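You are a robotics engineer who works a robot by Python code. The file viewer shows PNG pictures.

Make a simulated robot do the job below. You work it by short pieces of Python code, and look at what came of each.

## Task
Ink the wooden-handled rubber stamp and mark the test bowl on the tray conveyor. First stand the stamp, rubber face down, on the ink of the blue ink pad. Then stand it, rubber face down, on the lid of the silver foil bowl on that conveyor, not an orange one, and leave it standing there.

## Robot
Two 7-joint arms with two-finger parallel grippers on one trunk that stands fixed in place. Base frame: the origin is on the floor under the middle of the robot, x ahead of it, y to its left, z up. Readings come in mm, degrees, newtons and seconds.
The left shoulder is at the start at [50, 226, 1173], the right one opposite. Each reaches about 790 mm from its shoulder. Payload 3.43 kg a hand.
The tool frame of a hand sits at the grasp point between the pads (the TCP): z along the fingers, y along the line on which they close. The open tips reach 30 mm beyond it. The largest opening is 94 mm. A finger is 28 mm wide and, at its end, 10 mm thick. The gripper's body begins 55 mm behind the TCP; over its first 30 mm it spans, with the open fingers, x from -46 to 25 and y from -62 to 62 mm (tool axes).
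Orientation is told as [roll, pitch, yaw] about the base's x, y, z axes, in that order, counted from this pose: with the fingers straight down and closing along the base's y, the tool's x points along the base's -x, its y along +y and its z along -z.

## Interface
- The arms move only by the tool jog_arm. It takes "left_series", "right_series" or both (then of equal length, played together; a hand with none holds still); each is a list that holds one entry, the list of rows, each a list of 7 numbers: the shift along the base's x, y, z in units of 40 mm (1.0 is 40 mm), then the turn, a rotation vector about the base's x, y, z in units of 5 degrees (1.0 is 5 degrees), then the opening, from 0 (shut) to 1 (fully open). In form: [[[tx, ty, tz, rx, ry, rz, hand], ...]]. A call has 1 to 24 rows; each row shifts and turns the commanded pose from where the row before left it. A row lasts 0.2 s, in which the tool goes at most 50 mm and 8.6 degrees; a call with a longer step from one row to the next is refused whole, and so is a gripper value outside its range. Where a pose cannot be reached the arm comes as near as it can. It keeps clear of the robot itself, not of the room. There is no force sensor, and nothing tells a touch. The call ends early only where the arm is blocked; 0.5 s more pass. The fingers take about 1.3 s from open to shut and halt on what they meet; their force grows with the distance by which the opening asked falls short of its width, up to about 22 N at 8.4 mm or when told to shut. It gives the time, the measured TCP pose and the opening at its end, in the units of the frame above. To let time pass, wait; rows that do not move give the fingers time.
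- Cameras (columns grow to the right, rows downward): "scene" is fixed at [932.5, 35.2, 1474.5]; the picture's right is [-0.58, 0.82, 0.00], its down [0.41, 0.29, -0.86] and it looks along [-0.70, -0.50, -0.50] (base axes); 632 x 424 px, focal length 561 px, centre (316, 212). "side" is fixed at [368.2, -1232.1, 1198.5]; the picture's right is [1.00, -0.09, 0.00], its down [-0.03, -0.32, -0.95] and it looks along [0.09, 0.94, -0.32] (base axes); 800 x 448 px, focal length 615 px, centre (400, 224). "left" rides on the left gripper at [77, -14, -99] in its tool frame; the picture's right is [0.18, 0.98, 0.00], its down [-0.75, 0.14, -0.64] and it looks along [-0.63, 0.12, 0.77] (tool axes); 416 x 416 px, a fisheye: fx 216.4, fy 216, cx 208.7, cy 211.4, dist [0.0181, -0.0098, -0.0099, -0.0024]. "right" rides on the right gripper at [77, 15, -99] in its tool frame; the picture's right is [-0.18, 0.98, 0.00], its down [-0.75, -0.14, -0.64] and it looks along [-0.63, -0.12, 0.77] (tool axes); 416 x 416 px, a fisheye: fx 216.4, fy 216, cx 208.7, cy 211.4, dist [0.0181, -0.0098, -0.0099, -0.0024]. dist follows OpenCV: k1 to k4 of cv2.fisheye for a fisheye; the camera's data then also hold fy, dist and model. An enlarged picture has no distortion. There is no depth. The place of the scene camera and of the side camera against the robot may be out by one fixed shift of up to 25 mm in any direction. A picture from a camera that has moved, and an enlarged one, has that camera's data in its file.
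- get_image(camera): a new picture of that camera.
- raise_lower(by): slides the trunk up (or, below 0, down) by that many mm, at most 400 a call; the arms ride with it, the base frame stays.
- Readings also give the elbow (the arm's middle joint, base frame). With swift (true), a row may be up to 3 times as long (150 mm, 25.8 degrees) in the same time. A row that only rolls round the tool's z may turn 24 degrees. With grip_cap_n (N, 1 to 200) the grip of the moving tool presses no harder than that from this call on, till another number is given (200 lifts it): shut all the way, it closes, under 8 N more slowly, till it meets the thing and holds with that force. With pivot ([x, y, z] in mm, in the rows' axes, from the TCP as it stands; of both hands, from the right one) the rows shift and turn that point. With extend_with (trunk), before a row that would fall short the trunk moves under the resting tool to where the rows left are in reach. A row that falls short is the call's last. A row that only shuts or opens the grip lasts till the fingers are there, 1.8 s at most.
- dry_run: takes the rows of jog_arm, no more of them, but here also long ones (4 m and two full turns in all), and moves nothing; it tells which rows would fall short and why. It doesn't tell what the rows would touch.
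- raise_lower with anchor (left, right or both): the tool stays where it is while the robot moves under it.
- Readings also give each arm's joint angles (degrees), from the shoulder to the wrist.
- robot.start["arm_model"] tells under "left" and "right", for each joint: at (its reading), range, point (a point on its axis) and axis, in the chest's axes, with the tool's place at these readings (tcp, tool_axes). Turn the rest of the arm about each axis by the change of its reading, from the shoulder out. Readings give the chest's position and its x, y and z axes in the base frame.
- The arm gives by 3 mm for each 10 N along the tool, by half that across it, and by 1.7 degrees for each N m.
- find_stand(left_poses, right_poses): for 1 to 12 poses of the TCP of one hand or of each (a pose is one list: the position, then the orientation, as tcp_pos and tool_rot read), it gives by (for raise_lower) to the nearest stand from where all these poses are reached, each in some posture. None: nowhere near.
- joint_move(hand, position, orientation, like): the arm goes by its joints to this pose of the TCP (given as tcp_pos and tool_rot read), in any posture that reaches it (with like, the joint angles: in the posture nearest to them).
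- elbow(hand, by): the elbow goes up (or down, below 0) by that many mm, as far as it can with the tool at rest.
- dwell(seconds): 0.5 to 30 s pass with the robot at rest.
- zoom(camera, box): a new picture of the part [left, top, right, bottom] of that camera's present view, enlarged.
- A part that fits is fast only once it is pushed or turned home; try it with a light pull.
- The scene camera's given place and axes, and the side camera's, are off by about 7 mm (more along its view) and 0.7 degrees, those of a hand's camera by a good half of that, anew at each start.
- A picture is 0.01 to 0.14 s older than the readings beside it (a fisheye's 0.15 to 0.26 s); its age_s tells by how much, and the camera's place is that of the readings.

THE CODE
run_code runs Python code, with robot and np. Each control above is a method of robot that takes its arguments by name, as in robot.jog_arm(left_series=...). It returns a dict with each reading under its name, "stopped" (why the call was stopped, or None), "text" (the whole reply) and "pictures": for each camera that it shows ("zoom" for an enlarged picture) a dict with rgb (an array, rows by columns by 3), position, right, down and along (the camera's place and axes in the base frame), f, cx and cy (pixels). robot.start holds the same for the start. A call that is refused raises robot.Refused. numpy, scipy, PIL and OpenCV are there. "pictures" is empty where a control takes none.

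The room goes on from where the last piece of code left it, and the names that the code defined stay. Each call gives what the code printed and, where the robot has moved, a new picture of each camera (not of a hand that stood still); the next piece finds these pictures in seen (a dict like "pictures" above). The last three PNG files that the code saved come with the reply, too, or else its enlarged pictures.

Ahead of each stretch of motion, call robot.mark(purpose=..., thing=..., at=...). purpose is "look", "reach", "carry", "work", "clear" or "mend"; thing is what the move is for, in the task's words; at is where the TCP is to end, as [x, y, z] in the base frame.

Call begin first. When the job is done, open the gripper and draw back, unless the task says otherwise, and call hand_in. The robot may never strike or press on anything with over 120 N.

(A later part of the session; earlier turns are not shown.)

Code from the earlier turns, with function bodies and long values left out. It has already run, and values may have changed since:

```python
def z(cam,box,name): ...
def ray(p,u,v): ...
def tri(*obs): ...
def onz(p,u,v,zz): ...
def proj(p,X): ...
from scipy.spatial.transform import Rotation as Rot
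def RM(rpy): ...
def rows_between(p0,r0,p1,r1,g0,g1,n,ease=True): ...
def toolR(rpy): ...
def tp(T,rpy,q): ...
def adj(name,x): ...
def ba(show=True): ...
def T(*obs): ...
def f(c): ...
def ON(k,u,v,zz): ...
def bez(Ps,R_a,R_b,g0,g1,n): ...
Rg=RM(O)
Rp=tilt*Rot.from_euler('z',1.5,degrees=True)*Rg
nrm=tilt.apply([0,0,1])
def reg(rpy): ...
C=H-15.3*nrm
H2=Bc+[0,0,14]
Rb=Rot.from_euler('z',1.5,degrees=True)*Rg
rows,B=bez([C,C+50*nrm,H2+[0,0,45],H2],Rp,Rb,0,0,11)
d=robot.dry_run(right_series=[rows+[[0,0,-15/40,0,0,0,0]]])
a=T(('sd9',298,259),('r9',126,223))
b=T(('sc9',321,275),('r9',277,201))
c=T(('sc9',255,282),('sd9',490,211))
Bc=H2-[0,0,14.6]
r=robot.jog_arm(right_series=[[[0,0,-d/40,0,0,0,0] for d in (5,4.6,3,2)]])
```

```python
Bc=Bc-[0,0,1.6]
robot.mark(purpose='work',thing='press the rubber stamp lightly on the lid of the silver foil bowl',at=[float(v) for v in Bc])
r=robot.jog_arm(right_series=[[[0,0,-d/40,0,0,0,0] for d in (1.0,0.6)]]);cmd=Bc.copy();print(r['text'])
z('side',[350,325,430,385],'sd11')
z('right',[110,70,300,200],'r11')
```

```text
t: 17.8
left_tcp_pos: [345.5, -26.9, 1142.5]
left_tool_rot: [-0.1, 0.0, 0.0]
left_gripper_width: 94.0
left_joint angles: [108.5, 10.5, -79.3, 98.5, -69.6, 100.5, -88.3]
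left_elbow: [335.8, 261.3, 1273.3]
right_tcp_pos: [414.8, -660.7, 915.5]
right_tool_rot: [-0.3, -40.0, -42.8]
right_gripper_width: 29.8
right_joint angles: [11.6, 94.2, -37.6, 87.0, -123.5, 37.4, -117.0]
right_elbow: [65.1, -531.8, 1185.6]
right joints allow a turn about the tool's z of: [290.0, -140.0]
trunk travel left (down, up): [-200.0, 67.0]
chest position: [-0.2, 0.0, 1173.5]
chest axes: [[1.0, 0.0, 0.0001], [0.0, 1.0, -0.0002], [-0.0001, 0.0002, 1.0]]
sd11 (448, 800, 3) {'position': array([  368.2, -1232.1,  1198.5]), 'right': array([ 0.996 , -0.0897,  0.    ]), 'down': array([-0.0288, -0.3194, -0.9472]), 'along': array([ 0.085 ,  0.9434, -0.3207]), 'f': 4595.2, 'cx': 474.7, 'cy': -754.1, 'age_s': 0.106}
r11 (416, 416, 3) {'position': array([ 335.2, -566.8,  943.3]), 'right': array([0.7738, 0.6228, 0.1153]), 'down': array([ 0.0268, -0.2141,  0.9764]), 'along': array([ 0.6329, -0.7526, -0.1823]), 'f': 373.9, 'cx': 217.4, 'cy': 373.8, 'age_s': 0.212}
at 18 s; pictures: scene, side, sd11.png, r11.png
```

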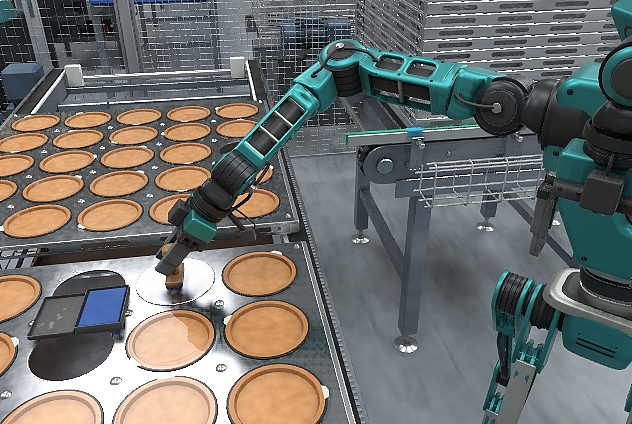

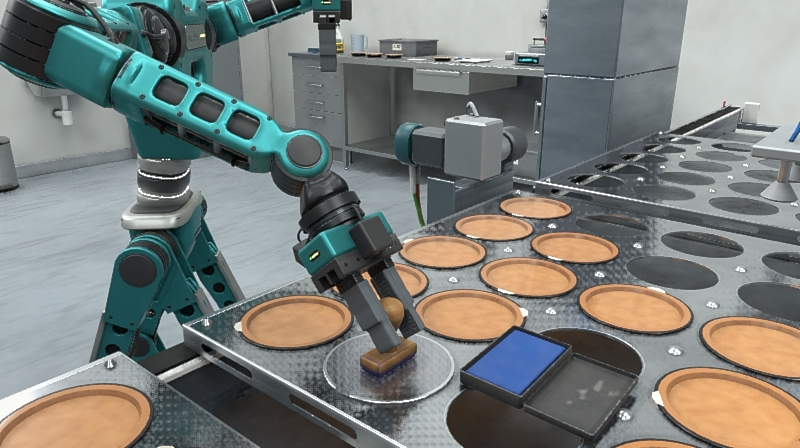

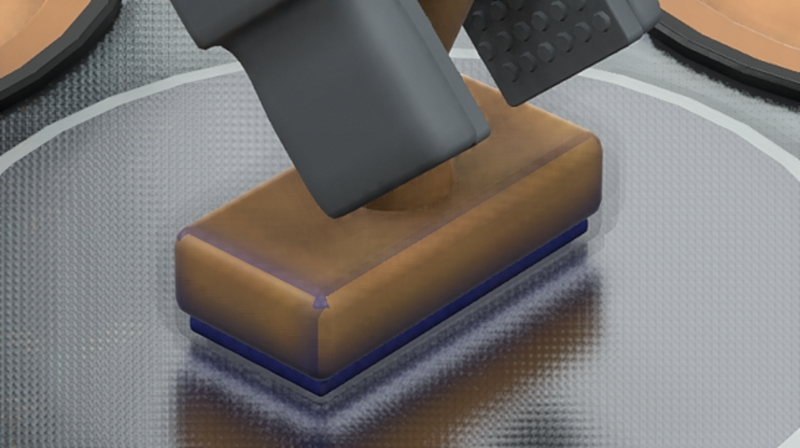

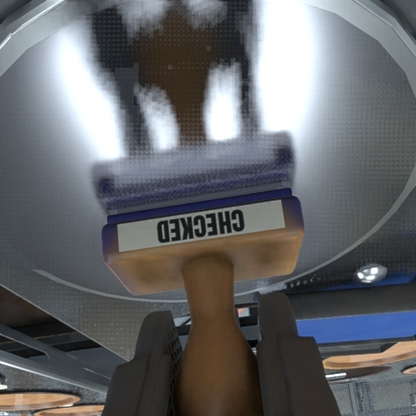

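```python
tzb=Rb.apply([0,0,-1])
E_=Bc-130*tzb+[0,0,20]
rows,B=bez([Bc,Bc-40*tzb,Bc-90*tzb+[0,0,10],E_],Rb,Rb,0.65,1.0,7)
d=robot.dry_run(right_series=[rows]);print(d['text'])
if 'every row is in reach' in d['text']:
    robot.mark(purpose='clear',thing='rubber stamp standing on the silver foil bowl',at=[float(v) for v in E_])
    r=robot.jog_arm(right_series=[[[0,0,0,0,0,0,0.65]]+rows]);cmd=E_.copy();print(r['text'])
    z('scene',[10,220,250,400],'sc12')
    z('side',[310,270,660,440],'sd12')
    z('right',[130,50,290,200],'r12')
```

```text
every row is in reach
t: 20.6
left_tcp_pos: [345.6, -27.2, 1142.4]
left_tool_rot: [0.0, 0.0, 0.0]
left_gripper_width: 94.0
left_joint angles: [108.5, 10.4, -79.3, 98.5, -69.6, 100.5, -88.3]
left_elbow: [335.8, 261.3, 1273.3]
right_tcp_pos: [352.2, -604.3, 1033.8]
right_tool_rot: [-0.2, -40.1, -42.9]
right_gripper_width: 94.1
right_joint angles: [18.6, 124.4, -46.8, 112.8, -111.9, 33.9, -106.9]
right_elbow: [12.2, -485.6, 1330.2]
right joints allow a turn about the tool's z of: [290.0, -130.0]
trunk travel left (down, up): [-200.0, 67.0]
chest position: [-0.0, -0.4, 1173.4]
chest axes: [[1.0, 0.0, -0.0001], [0.0, 1.0, 0.0002], [0.0001, -0.0002, 1.0]]
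sc12 (424, 632, 3) {'position': array([ 932.5,   35.2, 1474.5]), 'right': array([-0.5792,  0.8152,  0.    ]), 'down': array([ 0.4098,  0.2912, -0.8645]), 'along': array([-0.7047, -0.5007, -0.5027]), 'f': 1322.1, 'cx': 744.4, 'cy': -18.8, 'age_s': 0.098}
sd12 (448, 800, 3) {'position': array([  368.2, -1232.1,  1198.5]), 'right': array([ 0.996 , -0.0897,  0.    ]), 'down': array([-0.0288, -0.3194, -0.9472]), 'along': array([ 0.085 ,  0.9434, -0.3207]), 'f': 1406.7, 'cx': 205.7, 'cy': -64.0, 'age_s': 0.097}
r12 (416, 416, 3) {'position': array([ 272.9, -509.9, 1060.7]), 'right': array([0.7743, 0.6222, 0.1158]), 'down': array([ 0.0241, -0.2119,  0.977 ]), 'along': array([ 0.6324, -0.7537, -0.1791]), 'f': 428.7, 'cx': 204.1, 'cy': 429.9, 'age_s': 0.203}
at 21 s; pictures: scene, right, side, sc12.png, sd12.png, r12.png
```

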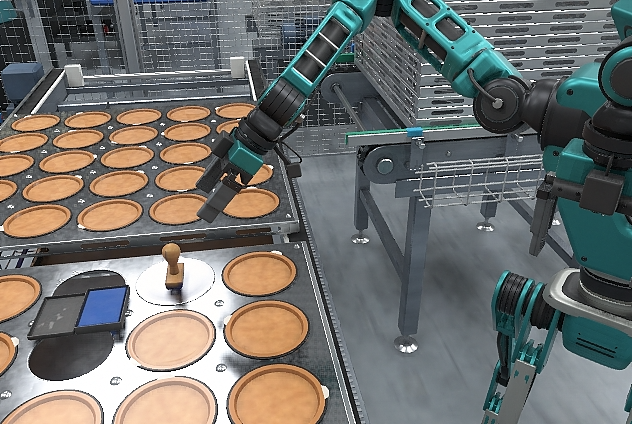

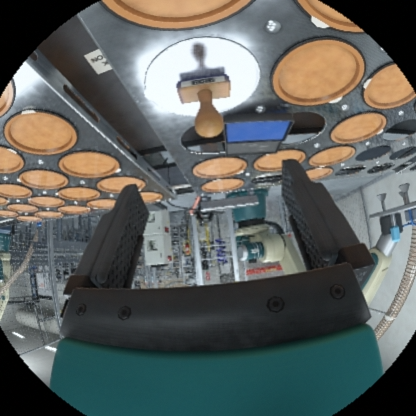

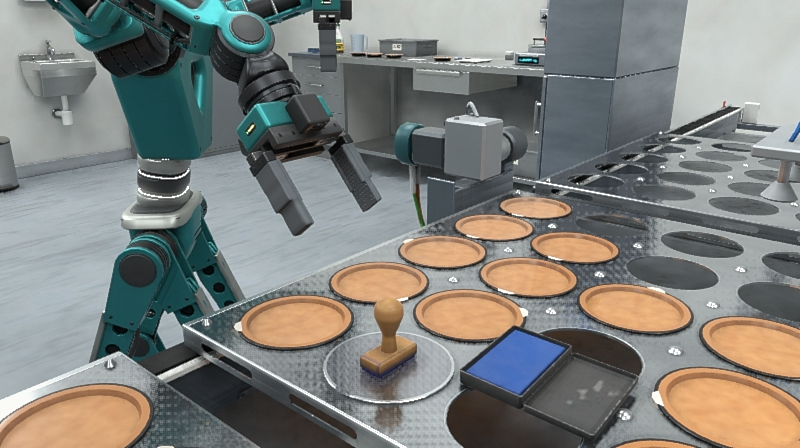

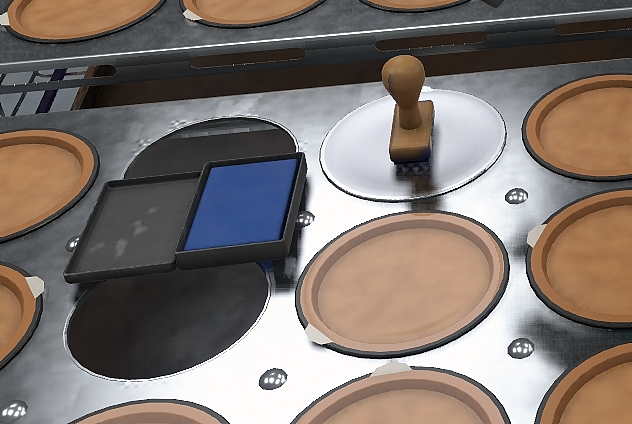

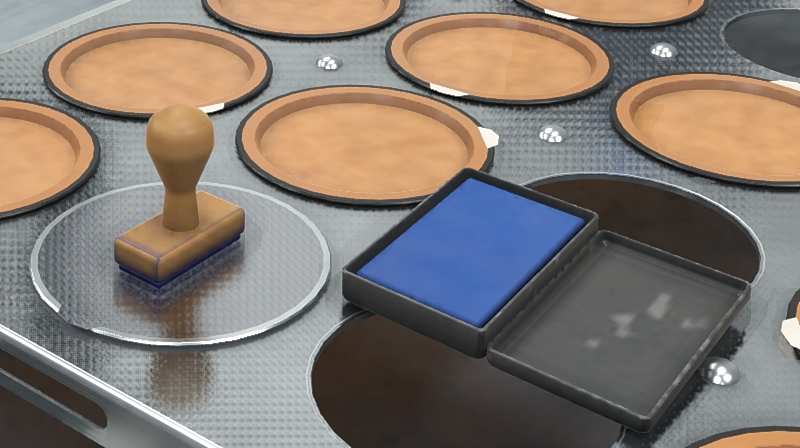

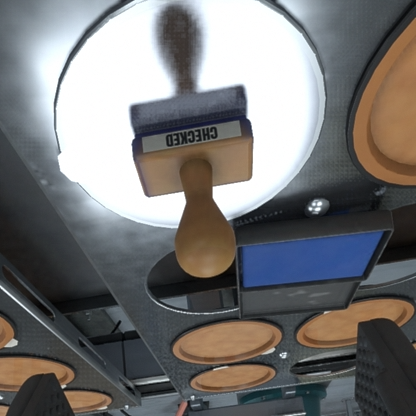

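Request:
hand_in()

```text
Handed in.
```

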